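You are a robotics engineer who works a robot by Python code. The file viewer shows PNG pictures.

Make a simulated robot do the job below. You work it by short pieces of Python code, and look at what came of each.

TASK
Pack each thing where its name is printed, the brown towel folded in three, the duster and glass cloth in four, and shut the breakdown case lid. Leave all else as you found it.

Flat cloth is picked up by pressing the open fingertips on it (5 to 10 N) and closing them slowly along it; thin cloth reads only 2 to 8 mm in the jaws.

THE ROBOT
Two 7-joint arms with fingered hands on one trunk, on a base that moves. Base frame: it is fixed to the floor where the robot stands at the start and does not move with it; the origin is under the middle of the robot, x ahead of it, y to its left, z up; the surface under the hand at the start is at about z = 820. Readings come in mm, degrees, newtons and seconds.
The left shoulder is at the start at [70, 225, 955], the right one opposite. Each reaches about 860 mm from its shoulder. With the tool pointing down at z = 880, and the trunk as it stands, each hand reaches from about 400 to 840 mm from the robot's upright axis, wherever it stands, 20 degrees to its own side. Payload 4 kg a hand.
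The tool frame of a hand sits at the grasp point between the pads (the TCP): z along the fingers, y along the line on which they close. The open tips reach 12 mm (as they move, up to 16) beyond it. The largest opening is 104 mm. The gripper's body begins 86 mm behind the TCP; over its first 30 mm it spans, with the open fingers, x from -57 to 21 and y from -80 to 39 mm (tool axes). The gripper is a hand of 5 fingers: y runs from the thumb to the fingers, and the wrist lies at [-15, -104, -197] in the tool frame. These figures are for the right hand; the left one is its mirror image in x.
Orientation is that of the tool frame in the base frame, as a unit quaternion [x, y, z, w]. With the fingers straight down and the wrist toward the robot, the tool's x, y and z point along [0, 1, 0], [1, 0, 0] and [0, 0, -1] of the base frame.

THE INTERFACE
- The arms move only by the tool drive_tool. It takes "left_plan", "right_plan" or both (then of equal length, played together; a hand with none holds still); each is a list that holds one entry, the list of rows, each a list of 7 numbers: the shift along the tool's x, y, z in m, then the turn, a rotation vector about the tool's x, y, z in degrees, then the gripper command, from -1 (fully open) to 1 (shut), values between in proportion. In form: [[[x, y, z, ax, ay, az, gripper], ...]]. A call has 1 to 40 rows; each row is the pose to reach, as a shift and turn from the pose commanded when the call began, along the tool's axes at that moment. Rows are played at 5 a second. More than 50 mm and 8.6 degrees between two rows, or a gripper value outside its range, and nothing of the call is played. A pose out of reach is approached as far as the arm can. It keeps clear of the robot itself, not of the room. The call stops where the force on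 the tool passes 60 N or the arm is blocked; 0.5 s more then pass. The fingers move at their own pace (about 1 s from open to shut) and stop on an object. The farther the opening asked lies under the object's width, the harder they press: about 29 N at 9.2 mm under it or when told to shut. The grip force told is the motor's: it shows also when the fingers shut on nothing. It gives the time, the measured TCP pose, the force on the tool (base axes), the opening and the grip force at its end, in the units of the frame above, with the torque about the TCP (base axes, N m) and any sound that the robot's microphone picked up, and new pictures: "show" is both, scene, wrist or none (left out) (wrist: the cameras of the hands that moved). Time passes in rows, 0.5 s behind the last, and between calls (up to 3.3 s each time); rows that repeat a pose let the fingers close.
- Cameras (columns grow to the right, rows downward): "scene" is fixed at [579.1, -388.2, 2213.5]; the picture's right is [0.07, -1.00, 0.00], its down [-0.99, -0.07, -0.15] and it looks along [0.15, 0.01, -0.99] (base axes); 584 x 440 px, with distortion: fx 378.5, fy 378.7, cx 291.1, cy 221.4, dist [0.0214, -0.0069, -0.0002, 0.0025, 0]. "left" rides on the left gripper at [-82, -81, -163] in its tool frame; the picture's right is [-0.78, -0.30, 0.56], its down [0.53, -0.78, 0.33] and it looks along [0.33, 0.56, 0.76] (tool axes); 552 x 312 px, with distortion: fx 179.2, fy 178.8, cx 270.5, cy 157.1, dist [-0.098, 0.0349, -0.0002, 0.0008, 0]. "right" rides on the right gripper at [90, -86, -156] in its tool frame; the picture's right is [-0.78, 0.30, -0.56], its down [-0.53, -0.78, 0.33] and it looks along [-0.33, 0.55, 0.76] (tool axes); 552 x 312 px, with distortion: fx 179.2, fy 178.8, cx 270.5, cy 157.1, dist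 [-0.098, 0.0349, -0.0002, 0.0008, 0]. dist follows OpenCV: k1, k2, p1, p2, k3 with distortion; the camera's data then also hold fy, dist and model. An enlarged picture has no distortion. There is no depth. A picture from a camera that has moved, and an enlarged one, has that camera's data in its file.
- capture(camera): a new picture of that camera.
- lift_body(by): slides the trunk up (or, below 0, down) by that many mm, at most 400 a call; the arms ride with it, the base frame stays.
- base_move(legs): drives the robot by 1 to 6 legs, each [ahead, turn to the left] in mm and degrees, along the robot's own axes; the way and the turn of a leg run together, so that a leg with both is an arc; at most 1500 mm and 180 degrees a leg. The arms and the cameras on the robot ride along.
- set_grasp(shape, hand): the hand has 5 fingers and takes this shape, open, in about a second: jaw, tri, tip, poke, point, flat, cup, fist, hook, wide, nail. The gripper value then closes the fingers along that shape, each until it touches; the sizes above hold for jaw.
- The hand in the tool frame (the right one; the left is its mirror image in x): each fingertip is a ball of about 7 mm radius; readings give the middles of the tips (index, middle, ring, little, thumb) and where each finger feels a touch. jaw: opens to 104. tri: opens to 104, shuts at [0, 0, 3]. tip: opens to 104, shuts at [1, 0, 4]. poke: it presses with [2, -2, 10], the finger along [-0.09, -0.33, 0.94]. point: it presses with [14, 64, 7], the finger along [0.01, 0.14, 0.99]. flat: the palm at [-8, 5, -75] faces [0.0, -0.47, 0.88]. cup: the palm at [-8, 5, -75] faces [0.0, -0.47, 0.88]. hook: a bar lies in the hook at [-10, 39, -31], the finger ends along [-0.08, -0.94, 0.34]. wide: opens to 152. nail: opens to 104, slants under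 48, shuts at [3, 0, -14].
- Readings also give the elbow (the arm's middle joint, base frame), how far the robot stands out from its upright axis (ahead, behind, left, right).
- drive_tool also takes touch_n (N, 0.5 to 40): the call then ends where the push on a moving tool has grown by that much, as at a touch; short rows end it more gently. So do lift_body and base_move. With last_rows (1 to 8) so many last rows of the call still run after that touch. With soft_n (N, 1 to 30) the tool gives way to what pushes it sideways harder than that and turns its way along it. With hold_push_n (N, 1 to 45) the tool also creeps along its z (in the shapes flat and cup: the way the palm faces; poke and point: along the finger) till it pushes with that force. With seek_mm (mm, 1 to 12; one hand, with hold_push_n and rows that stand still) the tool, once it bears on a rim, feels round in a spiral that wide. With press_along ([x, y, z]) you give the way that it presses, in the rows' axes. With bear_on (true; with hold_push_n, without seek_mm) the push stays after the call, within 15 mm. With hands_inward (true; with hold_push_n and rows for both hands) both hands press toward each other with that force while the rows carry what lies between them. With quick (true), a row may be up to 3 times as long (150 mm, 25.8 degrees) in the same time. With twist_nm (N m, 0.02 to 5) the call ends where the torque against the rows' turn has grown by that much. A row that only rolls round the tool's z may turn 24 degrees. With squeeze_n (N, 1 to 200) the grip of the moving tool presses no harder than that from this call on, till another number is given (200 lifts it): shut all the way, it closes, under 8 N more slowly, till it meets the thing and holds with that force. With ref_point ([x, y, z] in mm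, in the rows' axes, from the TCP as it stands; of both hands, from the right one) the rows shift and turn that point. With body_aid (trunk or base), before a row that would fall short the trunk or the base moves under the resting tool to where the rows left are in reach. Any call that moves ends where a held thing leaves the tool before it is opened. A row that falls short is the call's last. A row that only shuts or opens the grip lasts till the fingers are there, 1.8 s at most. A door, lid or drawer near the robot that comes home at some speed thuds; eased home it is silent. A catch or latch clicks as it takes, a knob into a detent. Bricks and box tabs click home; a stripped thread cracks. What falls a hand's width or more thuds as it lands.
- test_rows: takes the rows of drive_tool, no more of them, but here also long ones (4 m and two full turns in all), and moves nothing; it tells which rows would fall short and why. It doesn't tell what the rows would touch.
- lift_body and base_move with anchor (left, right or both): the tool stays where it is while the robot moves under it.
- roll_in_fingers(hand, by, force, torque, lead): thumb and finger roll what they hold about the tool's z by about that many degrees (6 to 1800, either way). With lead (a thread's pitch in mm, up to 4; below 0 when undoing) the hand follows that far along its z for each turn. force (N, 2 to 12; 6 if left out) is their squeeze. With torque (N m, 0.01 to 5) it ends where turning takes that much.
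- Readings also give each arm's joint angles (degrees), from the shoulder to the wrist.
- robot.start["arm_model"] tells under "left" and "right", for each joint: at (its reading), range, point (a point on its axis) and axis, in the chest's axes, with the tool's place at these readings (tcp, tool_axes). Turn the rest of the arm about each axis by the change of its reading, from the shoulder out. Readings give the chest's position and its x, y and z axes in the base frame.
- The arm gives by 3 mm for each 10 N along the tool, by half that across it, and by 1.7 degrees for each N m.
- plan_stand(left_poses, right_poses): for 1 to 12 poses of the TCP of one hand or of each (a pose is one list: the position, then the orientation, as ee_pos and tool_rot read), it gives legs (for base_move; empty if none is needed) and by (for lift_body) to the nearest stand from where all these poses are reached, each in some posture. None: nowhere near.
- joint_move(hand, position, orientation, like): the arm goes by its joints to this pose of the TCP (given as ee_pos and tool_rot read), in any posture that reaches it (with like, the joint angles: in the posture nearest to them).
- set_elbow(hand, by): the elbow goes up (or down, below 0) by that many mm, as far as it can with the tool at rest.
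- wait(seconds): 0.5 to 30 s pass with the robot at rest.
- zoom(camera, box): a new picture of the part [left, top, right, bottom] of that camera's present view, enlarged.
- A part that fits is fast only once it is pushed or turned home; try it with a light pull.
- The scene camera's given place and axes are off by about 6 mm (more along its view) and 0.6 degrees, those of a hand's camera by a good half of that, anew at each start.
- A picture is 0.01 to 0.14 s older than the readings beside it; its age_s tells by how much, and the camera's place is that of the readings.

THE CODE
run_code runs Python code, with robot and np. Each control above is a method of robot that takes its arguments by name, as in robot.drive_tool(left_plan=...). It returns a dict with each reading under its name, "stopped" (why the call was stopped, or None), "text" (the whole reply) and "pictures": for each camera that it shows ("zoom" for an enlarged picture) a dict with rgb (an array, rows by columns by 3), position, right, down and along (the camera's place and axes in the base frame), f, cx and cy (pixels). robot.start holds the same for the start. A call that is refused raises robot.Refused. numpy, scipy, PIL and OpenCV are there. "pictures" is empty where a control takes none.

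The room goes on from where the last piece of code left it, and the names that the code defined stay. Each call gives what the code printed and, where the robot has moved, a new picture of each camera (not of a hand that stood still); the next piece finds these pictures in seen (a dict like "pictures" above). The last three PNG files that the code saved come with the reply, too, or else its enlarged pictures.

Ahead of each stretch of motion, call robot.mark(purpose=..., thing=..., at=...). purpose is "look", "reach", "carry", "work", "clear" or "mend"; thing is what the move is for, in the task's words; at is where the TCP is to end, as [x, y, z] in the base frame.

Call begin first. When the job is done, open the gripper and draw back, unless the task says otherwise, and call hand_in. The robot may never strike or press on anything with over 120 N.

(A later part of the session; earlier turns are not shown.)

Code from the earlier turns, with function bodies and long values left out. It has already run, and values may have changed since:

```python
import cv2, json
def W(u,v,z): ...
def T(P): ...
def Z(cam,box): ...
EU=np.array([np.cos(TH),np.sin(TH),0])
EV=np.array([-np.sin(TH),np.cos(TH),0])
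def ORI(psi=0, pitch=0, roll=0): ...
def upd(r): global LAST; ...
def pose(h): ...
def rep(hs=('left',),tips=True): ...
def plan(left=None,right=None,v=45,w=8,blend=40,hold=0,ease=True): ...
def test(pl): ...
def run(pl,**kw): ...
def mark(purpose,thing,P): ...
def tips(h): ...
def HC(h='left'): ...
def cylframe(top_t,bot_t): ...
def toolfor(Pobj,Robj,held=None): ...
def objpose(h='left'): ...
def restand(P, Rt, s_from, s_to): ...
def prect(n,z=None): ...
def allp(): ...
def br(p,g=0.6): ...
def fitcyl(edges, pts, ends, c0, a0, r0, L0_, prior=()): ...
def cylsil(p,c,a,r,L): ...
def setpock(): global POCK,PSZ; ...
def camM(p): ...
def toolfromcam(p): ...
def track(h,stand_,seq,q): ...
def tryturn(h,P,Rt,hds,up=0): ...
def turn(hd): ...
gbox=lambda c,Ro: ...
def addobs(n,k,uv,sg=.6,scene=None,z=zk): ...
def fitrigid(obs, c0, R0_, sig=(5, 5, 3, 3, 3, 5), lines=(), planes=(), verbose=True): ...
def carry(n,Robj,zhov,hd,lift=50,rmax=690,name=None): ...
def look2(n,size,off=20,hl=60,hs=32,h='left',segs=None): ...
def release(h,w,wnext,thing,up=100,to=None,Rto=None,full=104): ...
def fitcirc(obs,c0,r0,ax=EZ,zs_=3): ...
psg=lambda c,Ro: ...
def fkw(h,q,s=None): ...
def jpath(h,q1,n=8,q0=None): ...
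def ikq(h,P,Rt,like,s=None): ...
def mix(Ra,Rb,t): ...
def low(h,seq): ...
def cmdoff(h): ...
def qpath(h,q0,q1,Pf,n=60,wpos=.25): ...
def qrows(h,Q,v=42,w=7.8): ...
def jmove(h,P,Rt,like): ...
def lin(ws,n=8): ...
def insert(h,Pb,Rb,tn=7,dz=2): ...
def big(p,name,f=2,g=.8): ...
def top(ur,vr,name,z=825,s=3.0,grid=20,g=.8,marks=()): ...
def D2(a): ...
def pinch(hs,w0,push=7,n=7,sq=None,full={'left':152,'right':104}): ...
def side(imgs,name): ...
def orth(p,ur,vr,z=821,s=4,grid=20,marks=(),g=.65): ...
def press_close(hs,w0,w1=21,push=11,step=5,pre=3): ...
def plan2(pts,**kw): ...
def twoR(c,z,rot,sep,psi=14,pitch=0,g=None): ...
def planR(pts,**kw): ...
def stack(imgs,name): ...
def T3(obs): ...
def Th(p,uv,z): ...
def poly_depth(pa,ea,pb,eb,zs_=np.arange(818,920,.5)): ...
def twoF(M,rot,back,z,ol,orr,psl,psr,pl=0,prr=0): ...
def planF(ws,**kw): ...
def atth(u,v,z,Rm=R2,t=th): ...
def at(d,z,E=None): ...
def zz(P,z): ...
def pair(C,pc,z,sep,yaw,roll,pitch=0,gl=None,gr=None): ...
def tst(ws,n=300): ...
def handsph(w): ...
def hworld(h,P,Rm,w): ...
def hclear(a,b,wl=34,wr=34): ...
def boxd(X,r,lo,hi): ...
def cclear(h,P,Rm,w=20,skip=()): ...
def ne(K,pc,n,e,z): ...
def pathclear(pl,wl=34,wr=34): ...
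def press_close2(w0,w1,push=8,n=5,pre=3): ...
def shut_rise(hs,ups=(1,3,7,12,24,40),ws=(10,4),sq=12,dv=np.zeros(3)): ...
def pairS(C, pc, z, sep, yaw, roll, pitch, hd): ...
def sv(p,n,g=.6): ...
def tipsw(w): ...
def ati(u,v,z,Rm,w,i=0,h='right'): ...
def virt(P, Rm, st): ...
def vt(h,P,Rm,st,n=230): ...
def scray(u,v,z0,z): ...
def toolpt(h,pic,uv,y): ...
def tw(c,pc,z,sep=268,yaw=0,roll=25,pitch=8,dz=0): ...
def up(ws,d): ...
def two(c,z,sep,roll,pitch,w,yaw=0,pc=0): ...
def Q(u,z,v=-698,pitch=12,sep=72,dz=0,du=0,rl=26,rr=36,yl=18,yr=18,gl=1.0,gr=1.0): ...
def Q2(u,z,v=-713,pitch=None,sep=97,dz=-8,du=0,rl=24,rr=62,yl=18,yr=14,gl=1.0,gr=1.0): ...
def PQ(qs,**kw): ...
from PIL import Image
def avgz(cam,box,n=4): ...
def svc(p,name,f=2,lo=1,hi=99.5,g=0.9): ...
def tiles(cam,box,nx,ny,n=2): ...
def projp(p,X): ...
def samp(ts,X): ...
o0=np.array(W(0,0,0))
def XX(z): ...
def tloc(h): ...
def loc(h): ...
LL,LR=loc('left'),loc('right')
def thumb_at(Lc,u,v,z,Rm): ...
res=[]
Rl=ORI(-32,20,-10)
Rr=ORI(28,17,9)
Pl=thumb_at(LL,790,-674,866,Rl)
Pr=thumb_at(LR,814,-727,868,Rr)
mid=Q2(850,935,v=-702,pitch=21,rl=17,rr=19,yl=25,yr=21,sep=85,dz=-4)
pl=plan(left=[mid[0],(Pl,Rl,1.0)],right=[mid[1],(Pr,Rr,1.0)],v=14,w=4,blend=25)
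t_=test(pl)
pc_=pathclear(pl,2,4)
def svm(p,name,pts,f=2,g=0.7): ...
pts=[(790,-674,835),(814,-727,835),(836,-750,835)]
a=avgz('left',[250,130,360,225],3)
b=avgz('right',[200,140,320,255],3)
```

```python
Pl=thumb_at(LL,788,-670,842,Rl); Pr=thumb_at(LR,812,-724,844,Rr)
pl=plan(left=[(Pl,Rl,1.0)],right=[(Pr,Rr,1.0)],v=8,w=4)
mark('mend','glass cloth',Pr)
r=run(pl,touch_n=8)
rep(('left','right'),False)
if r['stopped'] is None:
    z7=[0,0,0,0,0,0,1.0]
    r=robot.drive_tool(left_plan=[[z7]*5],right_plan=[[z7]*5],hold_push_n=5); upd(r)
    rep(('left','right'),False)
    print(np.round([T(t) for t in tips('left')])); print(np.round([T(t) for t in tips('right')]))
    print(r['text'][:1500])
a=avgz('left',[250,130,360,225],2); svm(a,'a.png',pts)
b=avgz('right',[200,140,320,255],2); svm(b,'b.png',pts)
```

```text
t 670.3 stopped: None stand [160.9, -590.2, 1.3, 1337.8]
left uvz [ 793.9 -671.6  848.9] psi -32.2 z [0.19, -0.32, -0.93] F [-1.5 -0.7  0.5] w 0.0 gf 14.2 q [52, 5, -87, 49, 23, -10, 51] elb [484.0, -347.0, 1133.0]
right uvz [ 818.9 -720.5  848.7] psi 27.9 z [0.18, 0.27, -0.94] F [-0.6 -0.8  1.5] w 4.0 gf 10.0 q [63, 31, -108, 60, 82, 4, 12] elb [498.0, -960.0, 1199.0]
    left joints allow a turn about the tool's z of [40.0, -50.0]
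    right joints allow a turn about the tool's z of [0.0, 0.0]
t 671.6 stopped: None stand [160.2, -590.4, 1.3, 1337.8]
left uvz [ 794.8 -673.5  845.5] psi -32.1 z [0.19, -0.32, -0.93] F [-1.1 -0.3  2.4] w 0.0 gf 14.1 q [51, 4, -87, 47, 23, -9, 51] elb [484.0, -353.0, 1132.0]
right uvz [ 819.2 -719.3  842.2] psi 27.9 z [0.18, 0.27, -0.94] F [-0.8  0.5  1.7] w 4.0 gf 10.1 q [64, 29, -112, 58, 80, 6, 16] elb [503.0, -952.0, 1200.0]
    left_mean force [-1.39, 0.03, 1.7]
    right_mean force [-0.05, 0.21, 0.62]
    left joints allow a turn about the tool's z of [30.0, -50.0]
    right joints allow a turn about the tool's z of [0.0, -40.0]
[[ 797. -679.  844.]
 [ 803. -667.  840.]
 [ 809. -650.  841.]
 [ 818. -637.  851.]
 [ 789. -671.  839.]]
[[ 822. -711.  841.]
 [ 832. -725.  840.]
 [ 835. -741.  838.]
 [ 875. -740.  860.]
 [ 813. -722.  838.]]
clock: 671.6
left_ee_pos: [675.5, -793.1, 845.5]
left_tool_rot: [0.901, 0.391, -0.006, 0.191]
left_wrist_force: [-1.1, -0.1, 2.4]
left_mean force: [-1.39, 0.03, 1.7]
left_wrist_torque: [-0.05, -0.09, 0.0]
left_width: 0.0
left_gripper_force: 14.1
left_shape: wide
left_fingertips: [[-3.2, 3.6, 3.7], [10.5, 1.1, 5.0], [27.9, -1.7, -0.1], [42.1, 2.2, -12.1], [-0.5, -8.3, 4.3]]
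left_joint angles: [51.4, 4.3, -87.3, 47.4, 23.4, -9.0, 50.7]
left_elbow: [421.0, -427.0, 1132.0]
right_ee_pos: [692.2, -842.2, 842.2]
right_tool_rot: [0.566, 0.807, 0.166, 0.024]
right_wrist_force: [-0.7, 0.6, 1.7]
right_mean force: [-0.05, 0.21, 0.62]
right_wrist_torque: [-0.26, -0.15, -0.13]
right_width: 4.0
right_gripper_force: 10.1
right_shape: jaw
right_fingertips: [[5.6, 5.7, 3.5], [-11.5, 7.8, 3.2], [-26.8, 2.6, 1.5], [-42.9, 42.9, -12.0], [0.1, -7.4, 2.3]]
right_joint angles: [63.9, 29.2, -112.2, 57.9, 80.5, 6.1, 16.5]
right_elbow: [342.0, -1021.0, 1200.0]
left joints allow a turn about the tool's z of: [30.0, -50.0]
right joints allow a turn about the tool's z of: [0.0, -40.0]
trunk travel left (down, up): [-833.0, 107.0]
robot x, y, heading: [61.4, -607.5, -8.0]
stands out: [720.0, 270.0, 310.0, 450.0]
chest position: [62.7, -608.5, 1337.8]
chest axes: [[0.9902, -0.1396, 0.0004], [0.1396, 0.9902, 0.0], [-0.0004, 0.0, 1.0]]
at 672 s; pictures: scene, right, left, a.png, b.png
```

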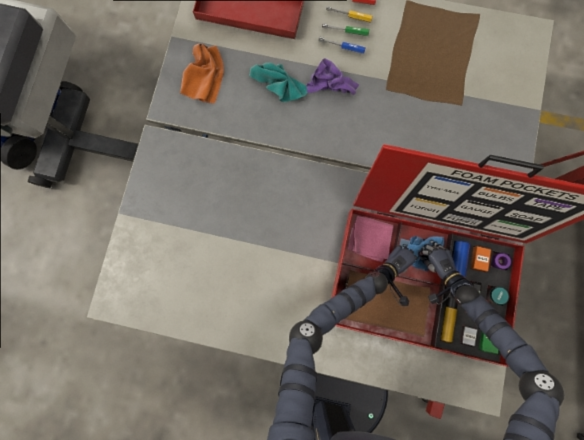

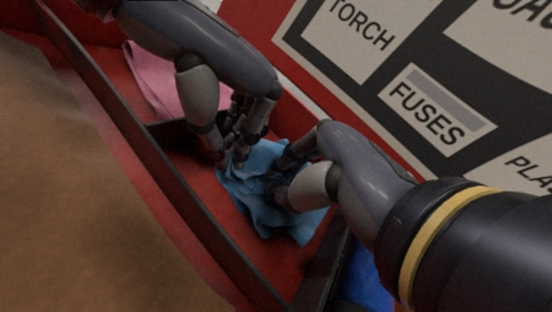

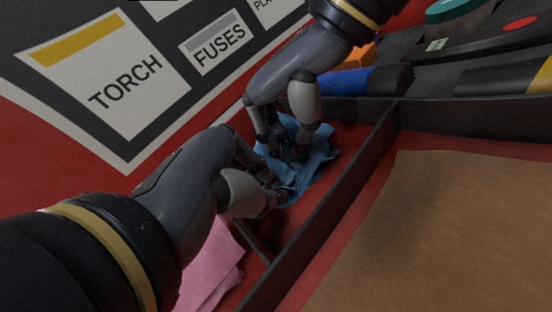

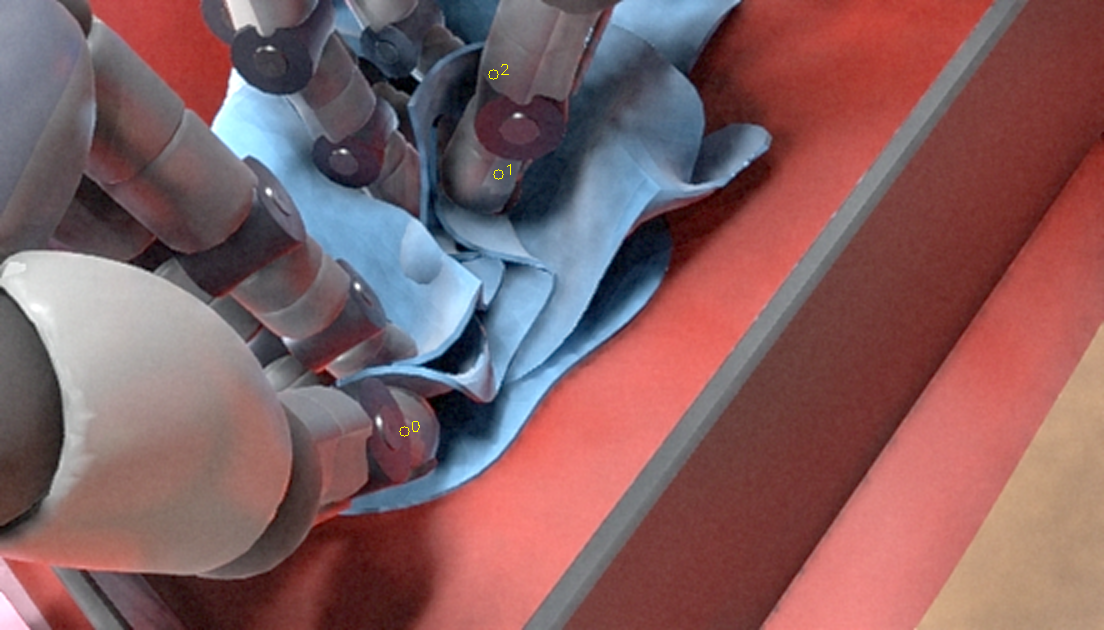

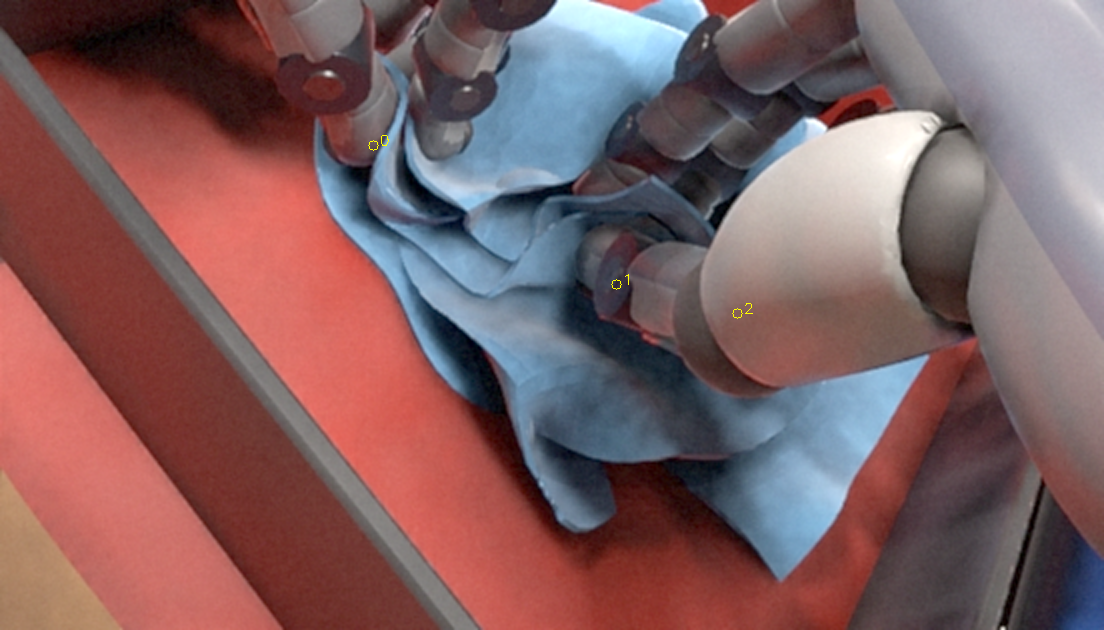

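```python
Rr_=pose('right')[1]
d=(0.6*np.array(EU)-0.8*np.array(EV))
rowsR=[[0,0,0,0,0,0,1.0]]*3+[list(Rr_.T@d*s_/1000)+[0,0,0,1.0] for s_ in (4,10,17,24,31,38)]
rowsL=[[0,0,0,0,0,0,1.0]]*len(rowsR)
mark('mend','glass cloth',pose('right')[0]+38*d)
r=robot.drive_tool(left_plan=[rowsL],right_plan=[rowsR],hold_push_n=5); upd(r)
rep(('left','right'),False)
print(np.round([T(t) for t in tips('left')])); print(np.round([T(t) for t in tips('right')]))
a=avgz('left',[250,115,370,225],2); svm(a,'a.png',[])
b=avgz('right',[185,130,320,255],2); svm(b,'b.png',[])
```

```text
t 673.9 stopped: None stand [159.1, -589.6, 1.3, 1337.8]
left uvz [ 795.7 -676.2  843.2] psi -31.6 z [0.19, -0.33, -0.92] F [ 1.8 -3.9  3.1] w 0.0 gf 14.5 q [51, 3, -87, 45, 24, -8, 51] elb [483.0, -360.0, 1131.0]
right uvz [ 841.  -743.1  840. ] psi 28.3 z [0.19, 0.28, -0.94] F [-4.9  6.5  7.3] w 4.0 gf 10.0 q [70, 23, -132, 48, 70, 17, 44] elb [524.0, -923.0, 1219.0]
    left joints allow a turn about the tool's z of [30.0, -40.0]
    right joints allow a turn about the tool's z of [0.0, -20.0]
[[ 798. -682.  842.]
 [ 804. -670.  837.]
 [ 810. -653.  838.]
 [ 819. -639.  848.]
 [ 790. -674.  836.]]
[[ 844. -735.  839.]
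 [ 854. -748.  838.]
 [ 857. -764.  835.]
 [ 897. -763.  858.]
 [ 834. -745.  836.]]
at 674 s; pictures: scene, right, left, a.png, b.png
```

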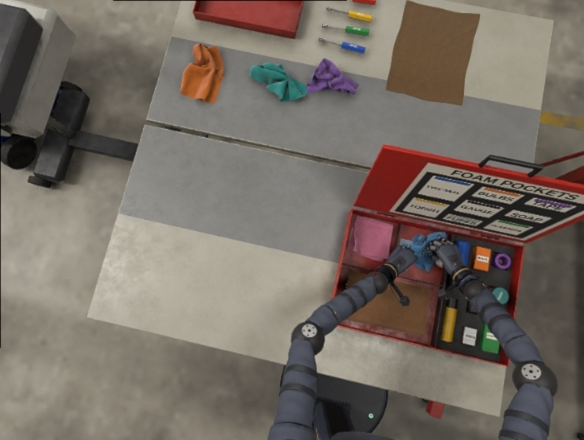

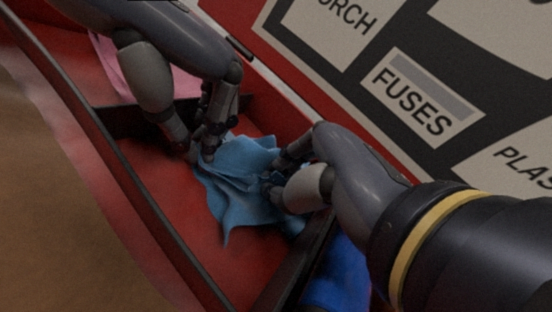

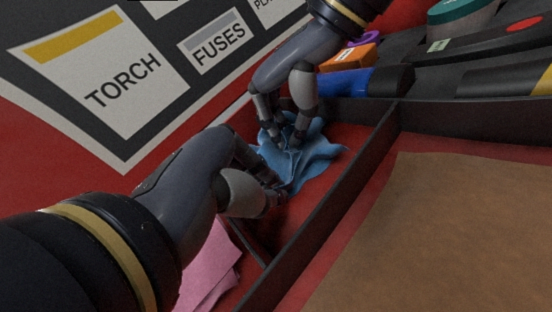

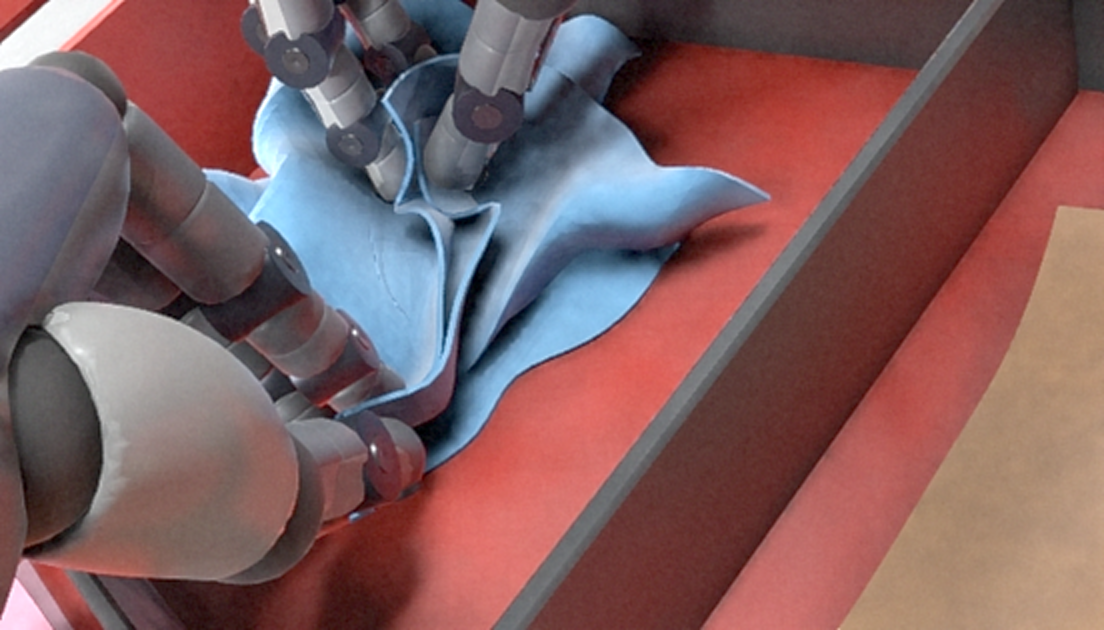

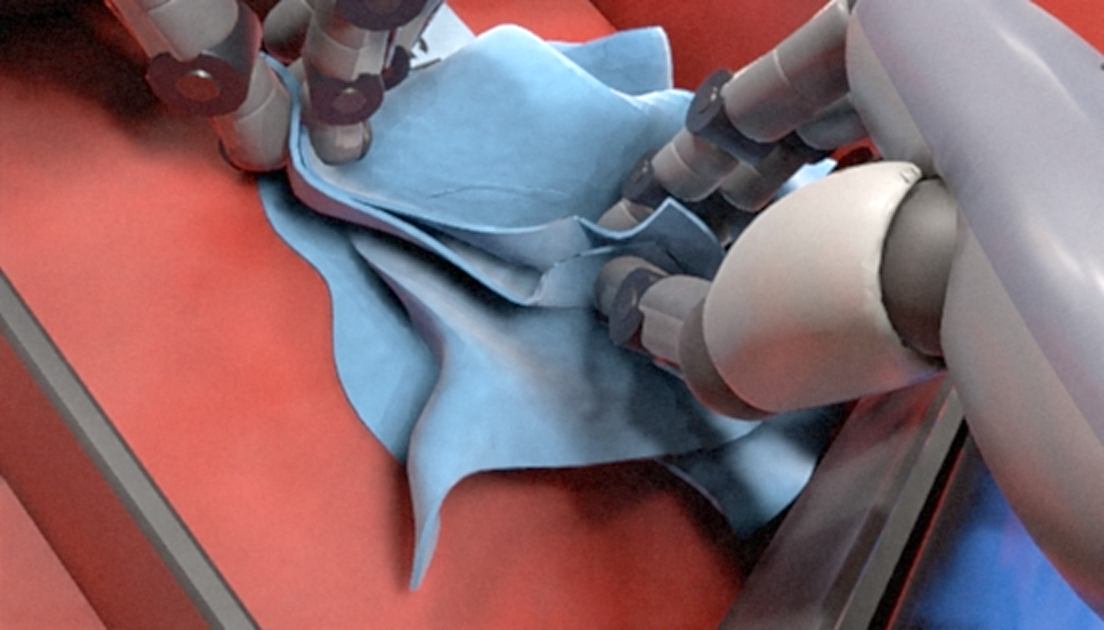

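```python
P0l,R0l=pose('left')[:2]; P0r,R0r=pose('right')[:2]
q0=((P0l+[0,0,22],R0l,1.0),(P0r+[0,0,22],R0r,1.0))
qs=[q0,Q2(830,925,v=-706,pitch=19,rl=17,rr=19,yl=25,yr=21,sep=92,dz=-4),Q2(825,1010,v=-703,pitch=16,rl=23,rr=32,sep=97,dz=-8),Q2(768,1122,v=-699,pitch=12,rr=38,dz=-9)]
pl=PQ(qs,v=22,w=5,blend=25)
t_=test(pl); pc_=pathclear(pl,2,4); print(pc_)
if 'every row is in reach' in t_['text'] and pc_[0]>6:
    mark('mend','glass cloth',qs[-1][0][0])
    r=run(pl)
    rep(('left','right'),False)
    a=avgz('left',[255,150,385,265],2); svm(a,'a.png',[])
    b=avgz('right',[200,135,345,280],2); svm(b,'b.png',[])
```

```text
16 rows: every row is in reach
left fingertips at the last pose, as now bent (base frame): [[655.0, -773.0, 1122.0], [659.0, -761.0, 1115.0], [666.0, -744.0, 1112.0], [676.0, -730.0, 1118.0], [646.0, -765.0, 1118.0]]
right fingertips at the last pose, as now bent (base frame): [[645.0, -858.0, 1115.0], [650.0, -872.0, 1106.0], [648.0, -886.0, 1097.0], [688.0, -903.0, 1106.0], [633.0, -864.0, 1111.0]]
(np.float64(41.4), 1)
t 677.7 stopped: None stand [161.0, -590.7, 1.3, 1339.2]
left uvz [ 768.8 -650.8 1123.3] psi -18.0 z [0.05, -0.44, -0.9] F [ 0.9 -1.8 -1.2] w 0.0 gf 14.0 q [75, 24, -82, 92, 48, -46, 66] elb [524.0, -243.0, 1264.0]
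right uvz [ 771.5 -750.9 1113.9] psi 13.7 z [0.01, 0.63, -0.77] F [-1.1  3.5 -2.3] w 4.0 gf 10.3 q [113, 48, -144, 95, 46, 12, 96] elb [459.0, -1046.0, 1416.0]
    left joints allow a turn about the tool's z of [20.0, -140.0]
    right joints allow a turn about the tool's z of [190.0, -120.0]
at 679 s; pictures: scene, right, left, a.png, b.png
```

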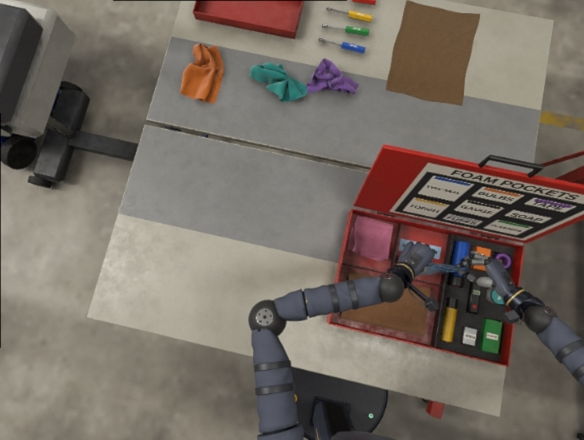

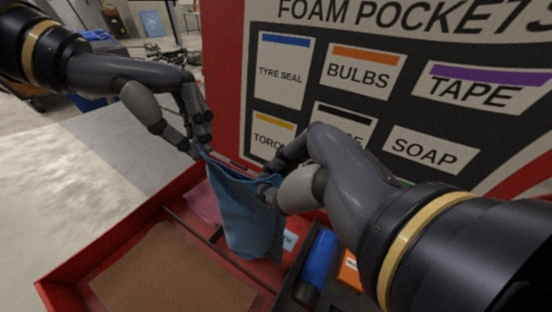

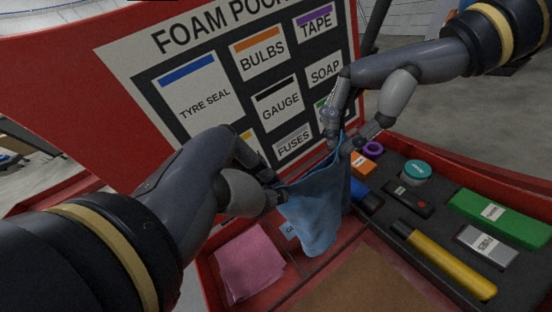

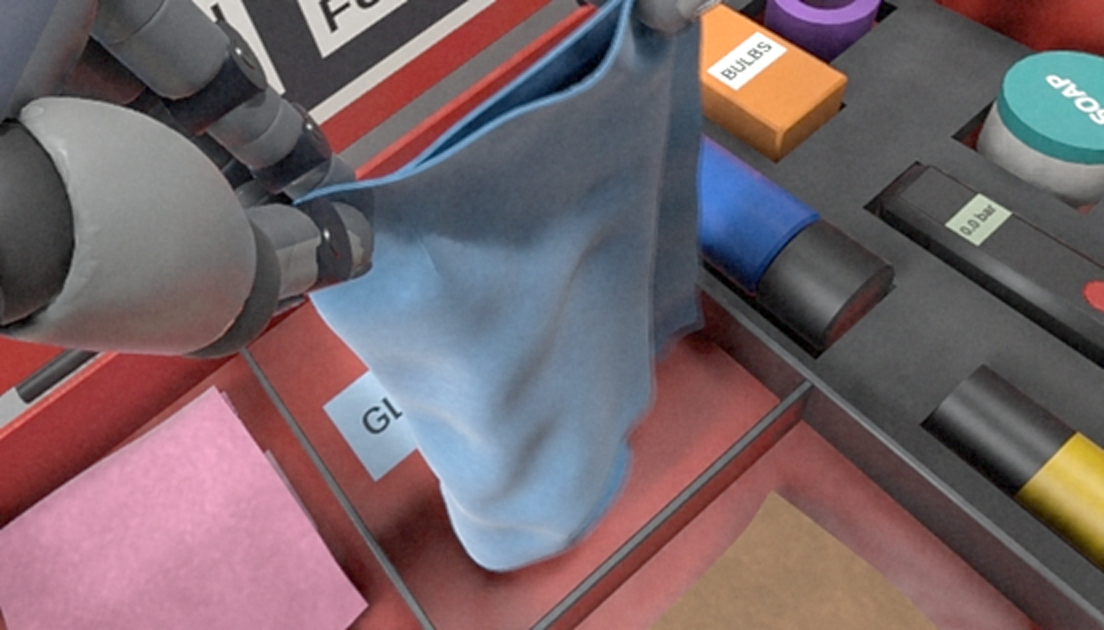

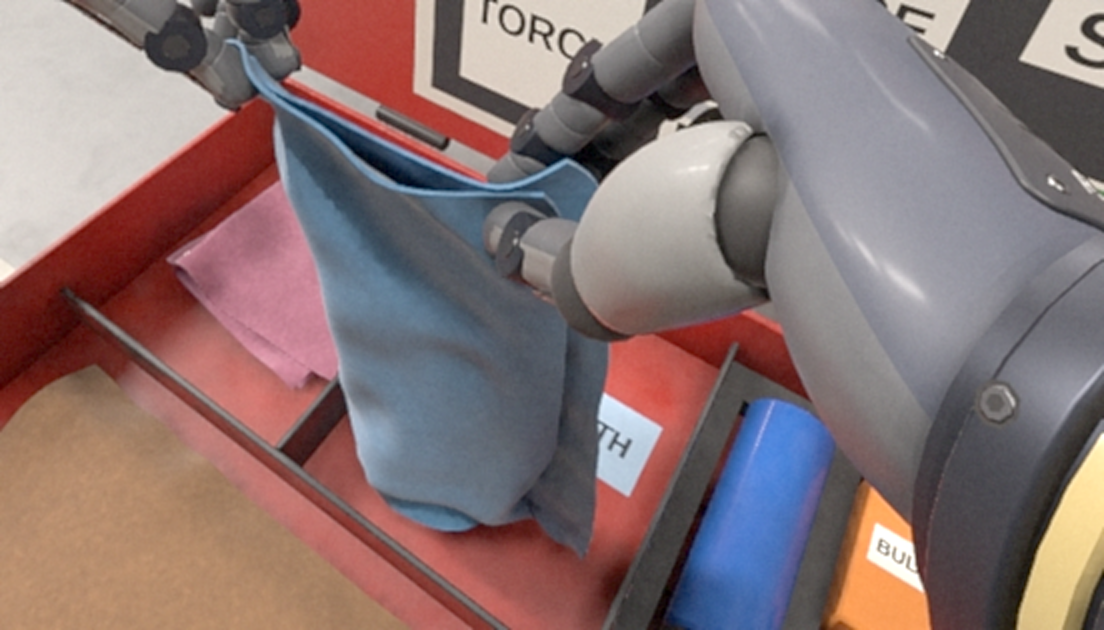

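```python
a=avgz('left',[292,205,352,262],4); svc(a,'a.png',f=3)
b=avgz('right',[228,222,292,270],4); svc(b,'b.png',f=3)
s=avgz('scene',[405,250,480,290],3); svc(s,'s.png',f=2)
```

```text
at 679 s; pictures: a.png, b.png, s.png
```

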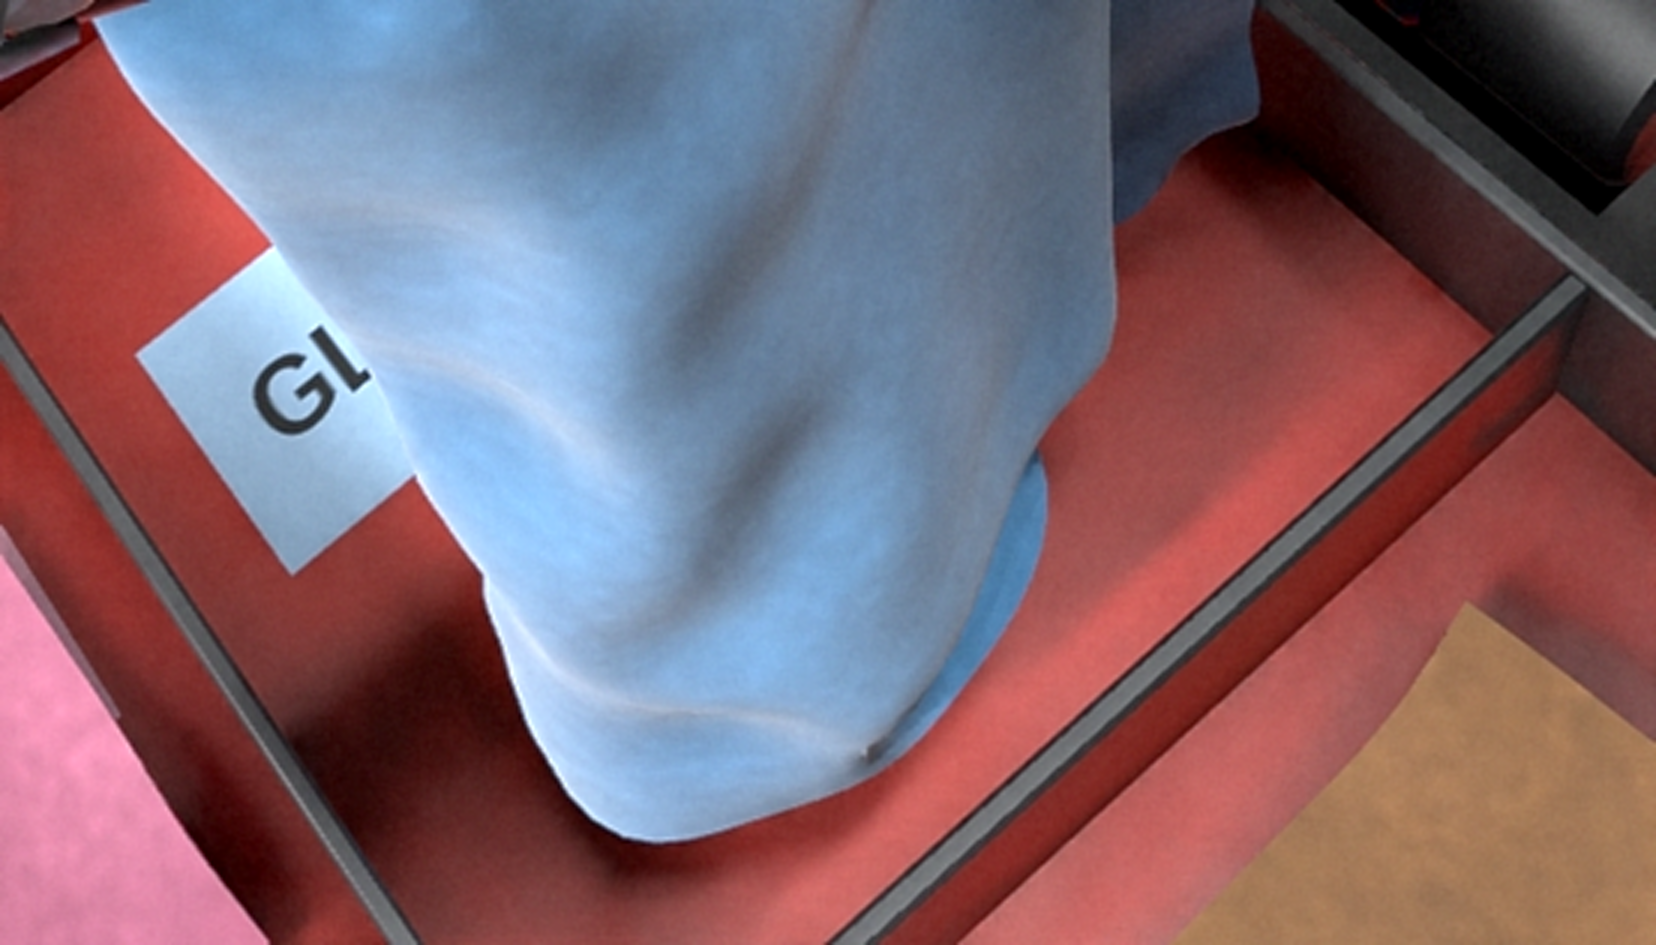

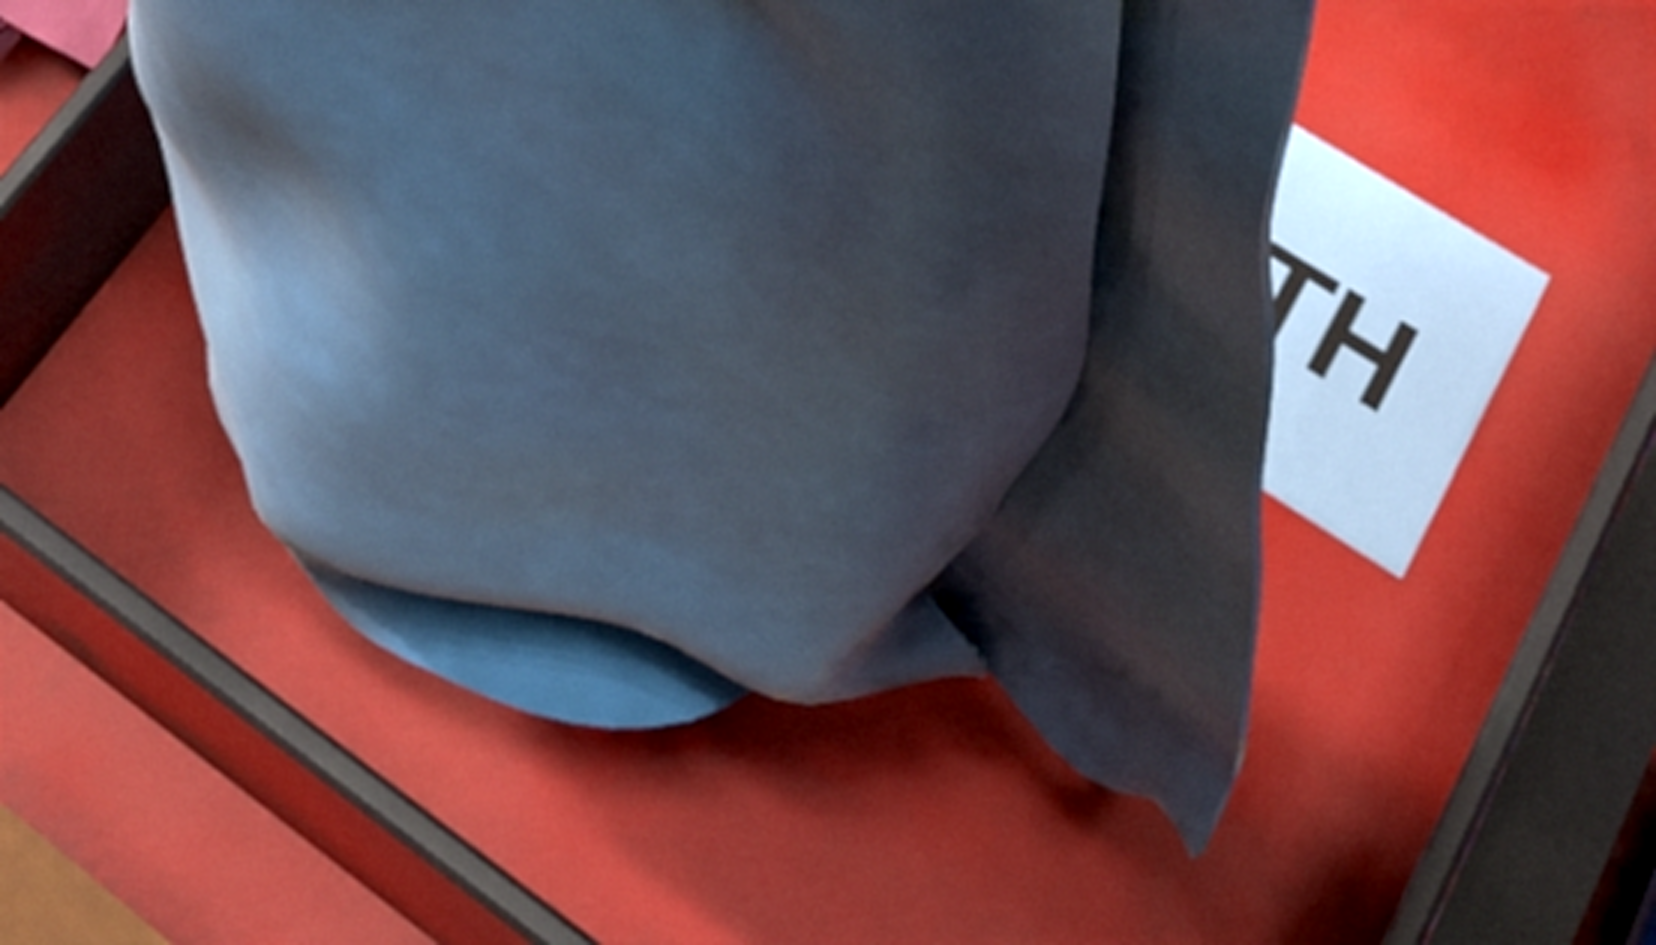

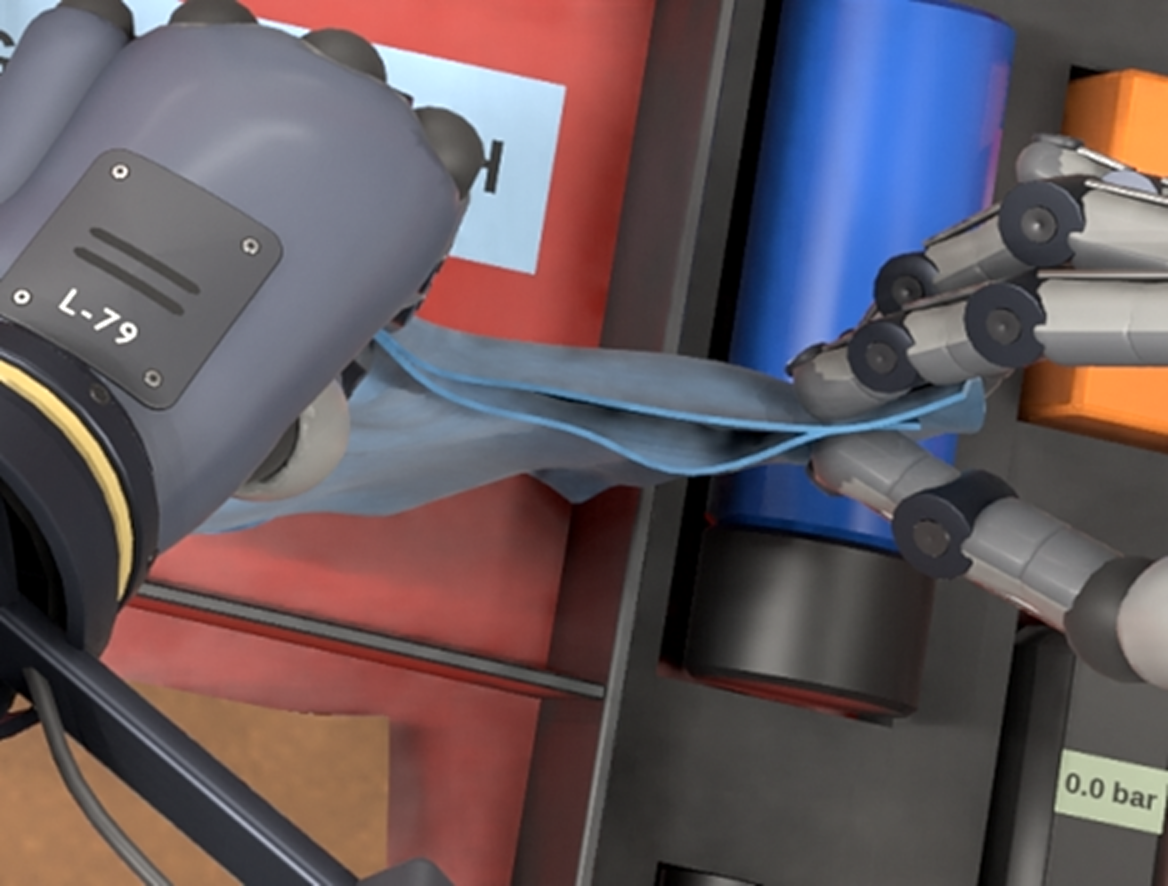

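```python
def s3(x,y,f=3): return (x/f,y/f)
for nm,pa,pb in [('B corner',(1258,115),(1195,855)),('lip end',(1035,455),(750,693)),('dimple',(868,750),(295,555)),('A knee',(1112,345),(1083,370)),('A bottom',(1040,440),(810,703))]:
    print(nm,T3([(a,s3(*pa)),(b,s3(*pb))]))
TL=tiles('left',[275,165,365,262],2,2,3); TR=tiles('right',[205,160,295,270],2,2,3)
zz=np.arange(1100,850,-0.5); vs=np.arange(-620,-810,-0.5)
ZZ,VV=np.meshgrid(zz,vs,indexing='ij')
uu=np.arange(715,800,1.5); sc=[]
for u in uu:
    X=o0+u*np.array(EU)+VV[...,None]*np.array(EV)+ZZ[...,None]*np.array([0,0,1.])
    A_,ma=samp(TL,X); B_,mb=samp(TR,X)
    def bp(i): return cv2.GaussianBlur(i,(0,0),sigmaX=1.5,sigmaY=4)-cv2.GaussianBlur(i,(0,0),sigmaX=6,sigmaY=14)
    A_=np.clip(bp(A_),-.02,.02); B_=np.clip(bp(B_),-.02,.02)
    gb=lambda i: cv2.GaussianBlur(i,(0,0),sigmaX=10,sigmaY=22)
    sc.append(gb(A_*B_)/np.sqrt(gb(A_*A_)*gb(B_*B_)+1e-12)*ma*mb)
sc=np.array(sc); ui=uu[sc.argmax(0)]; cf=sc.max(0)
col=cv2.applyColorMap(((ui-715)/85*255).astype(np.uint8),cv2.COLORMAP_TURBO)[...,::-1].copy(); col[cf<0.45]=0
col=cv2.resize(col,None,fx=2,fy=2,interpolation=cv2.INTER_NEAREST)
for z in range(860,1100,15):
    for v in range(-630,-801,-10):
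        i=int((1100-z)*2); j=int((-620-v)*2)
        if cf[i,j]>0.45: cv2.putText(col,str(int(ui[i,j])),(j*2-13,i*2+4),cv2.FONT_HERSHEY_SIMPLEX,0.4,(255,255,255),1)
for z in range(860,1100,30): cv2.putText(col,str(z),(0,int((1100-z)*4)),cv2.FONT_HERSHEY_SIMPLEX,0.5,(255,255,0),1)
for v in range(-640,-801,-20): cv2.putText(col,str(v),(int((-620-v)*4)-20,14),cv2.FONT_HERSHEY_SIMPLEX,0.5,(255,255,0),1)
Image.fromarray(col).save('hm.png')
```

```text
B corner (array([ 767.8, -787.7,  878.9]), array([0.4, 0.4]))
lip end (array([ 760.1, -734.4,  856.6]), array([1.3, 1.3]))
dimple (array([ 741.9, -685.8,  873.9]), array([0.1, 0.1]))
A knee (array([ 776.7, -750.4,  892.6]), array([22.6, 22.6]))
A bottom (array([ 764.4, -739.1,  846.9]), array([2.2, 2.2]))
at 679 s; pictures: hm.png
```

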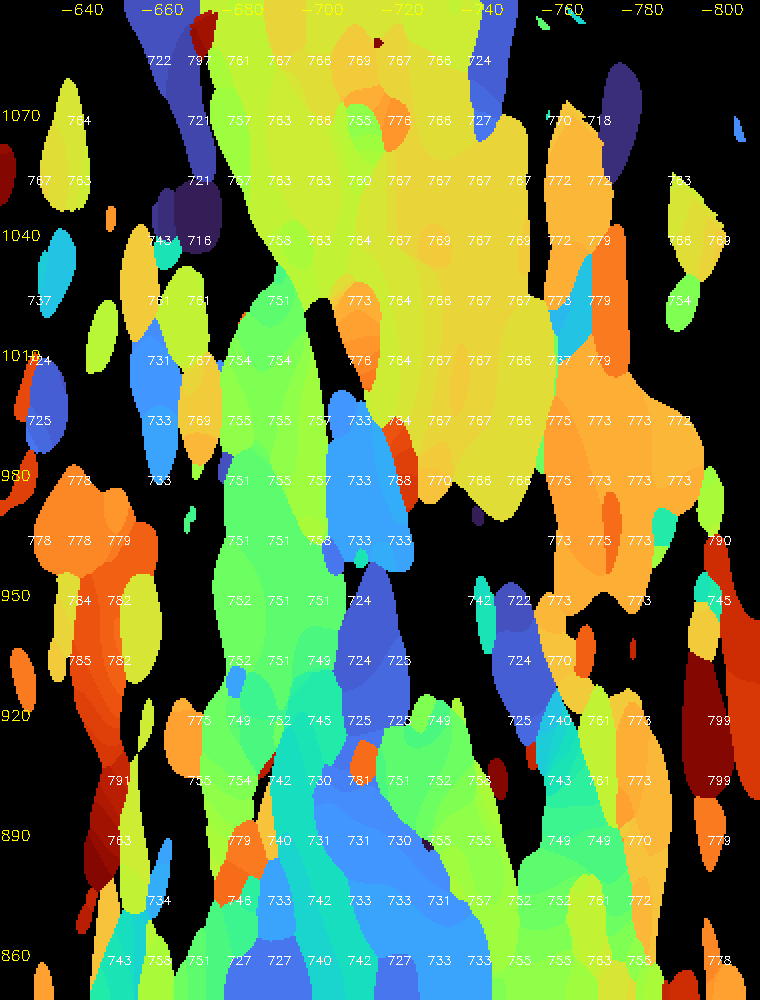

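```python
qs=[Q2(764,1100,v=-698,pitch=10,rr=38,dz=-9),Q2(760,1090,v=-698,pitch=10,rr=38,dz=-10),Q2(790,1072,v=-698,pitch=11,rr=37,dz=-11),Q2(829,1033,v=-699,pitch=13,rr=35,dz=-11),Q2(866,980,v=-700,pitch=16,rr=32,dz=-10)]
pl=PQ(qs,v=14,w=4,blend=10)
t_=test(pl); print(pathclear(pl)); print([cclear(h,q[0],q[1],4) for h,q in zip(('left','right'),qs[-1])])
if 'every row is in reach' in t_['text']:
    mark('work','glass cloth',qs[-1][0][0])
    r=run(pl)
    rep(('left','right'),False)
    a=avgz('left',[270,165,420,305],2); svm(a,'a.png',[])
    b=avgz('right',[160,160,320,312],2); svm(b,'b.png',[],f=2)
    top((720,930),(-830,-610),'t.png',z=830,s=4.0)
```

```text
15 rows: every row is in reach
left fingertips at the last pose, as now bent (base frame): [[751.0, -790.0, 984.0], [756.0, -779.0, 977.0], [762.0, -762.0, 974.0], [772.0, -747.0, 980.0], [742.0, -782.0, 979.0]]
right fingertips at the last pose, as now bent (base frame): [[739.0, -871.0, 976.0], [745.0, -885.0, 968.0], [742.0, -900.0, 961.0], [782.0, -917.0, 974.0], [727.0, -877.0, 972.0]]
(np.float64(54.2), 2)
[('lid', 30.8), ('lid', 27.7)]
t 682.2 stopped: None stand [160.9, -590.6, 1.3, 1337.8]
left uvz [ 865.3 -652.9  985.4] psi -18.1 z [0.11, -0.47, -0.87] F [-2.2 -1.5 -0.8] w 0.0 gf 14.2 q [68, 10, -90, 53, 64, -17, 40] elb [529.0, -322.0, 1213.0]
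right uvz [ 865.8 -747.7  975. ] psi 13.9 z [0.1, 0.57, -0.81] F [-1.7  2.7  0.1] w 4.0 gf 9.9 q [84, 33, -130, 59, 47, 20, 87] elb [522.0, -972.0, 1292.0]
    left joints allow a turn about the tool's z of [0.0, -80.0]
    right joints allow a turn about the tool's z of [120.0, -30.0]
at 682 s; pictures: scene, right, left, a.png, b.png, t.png
```

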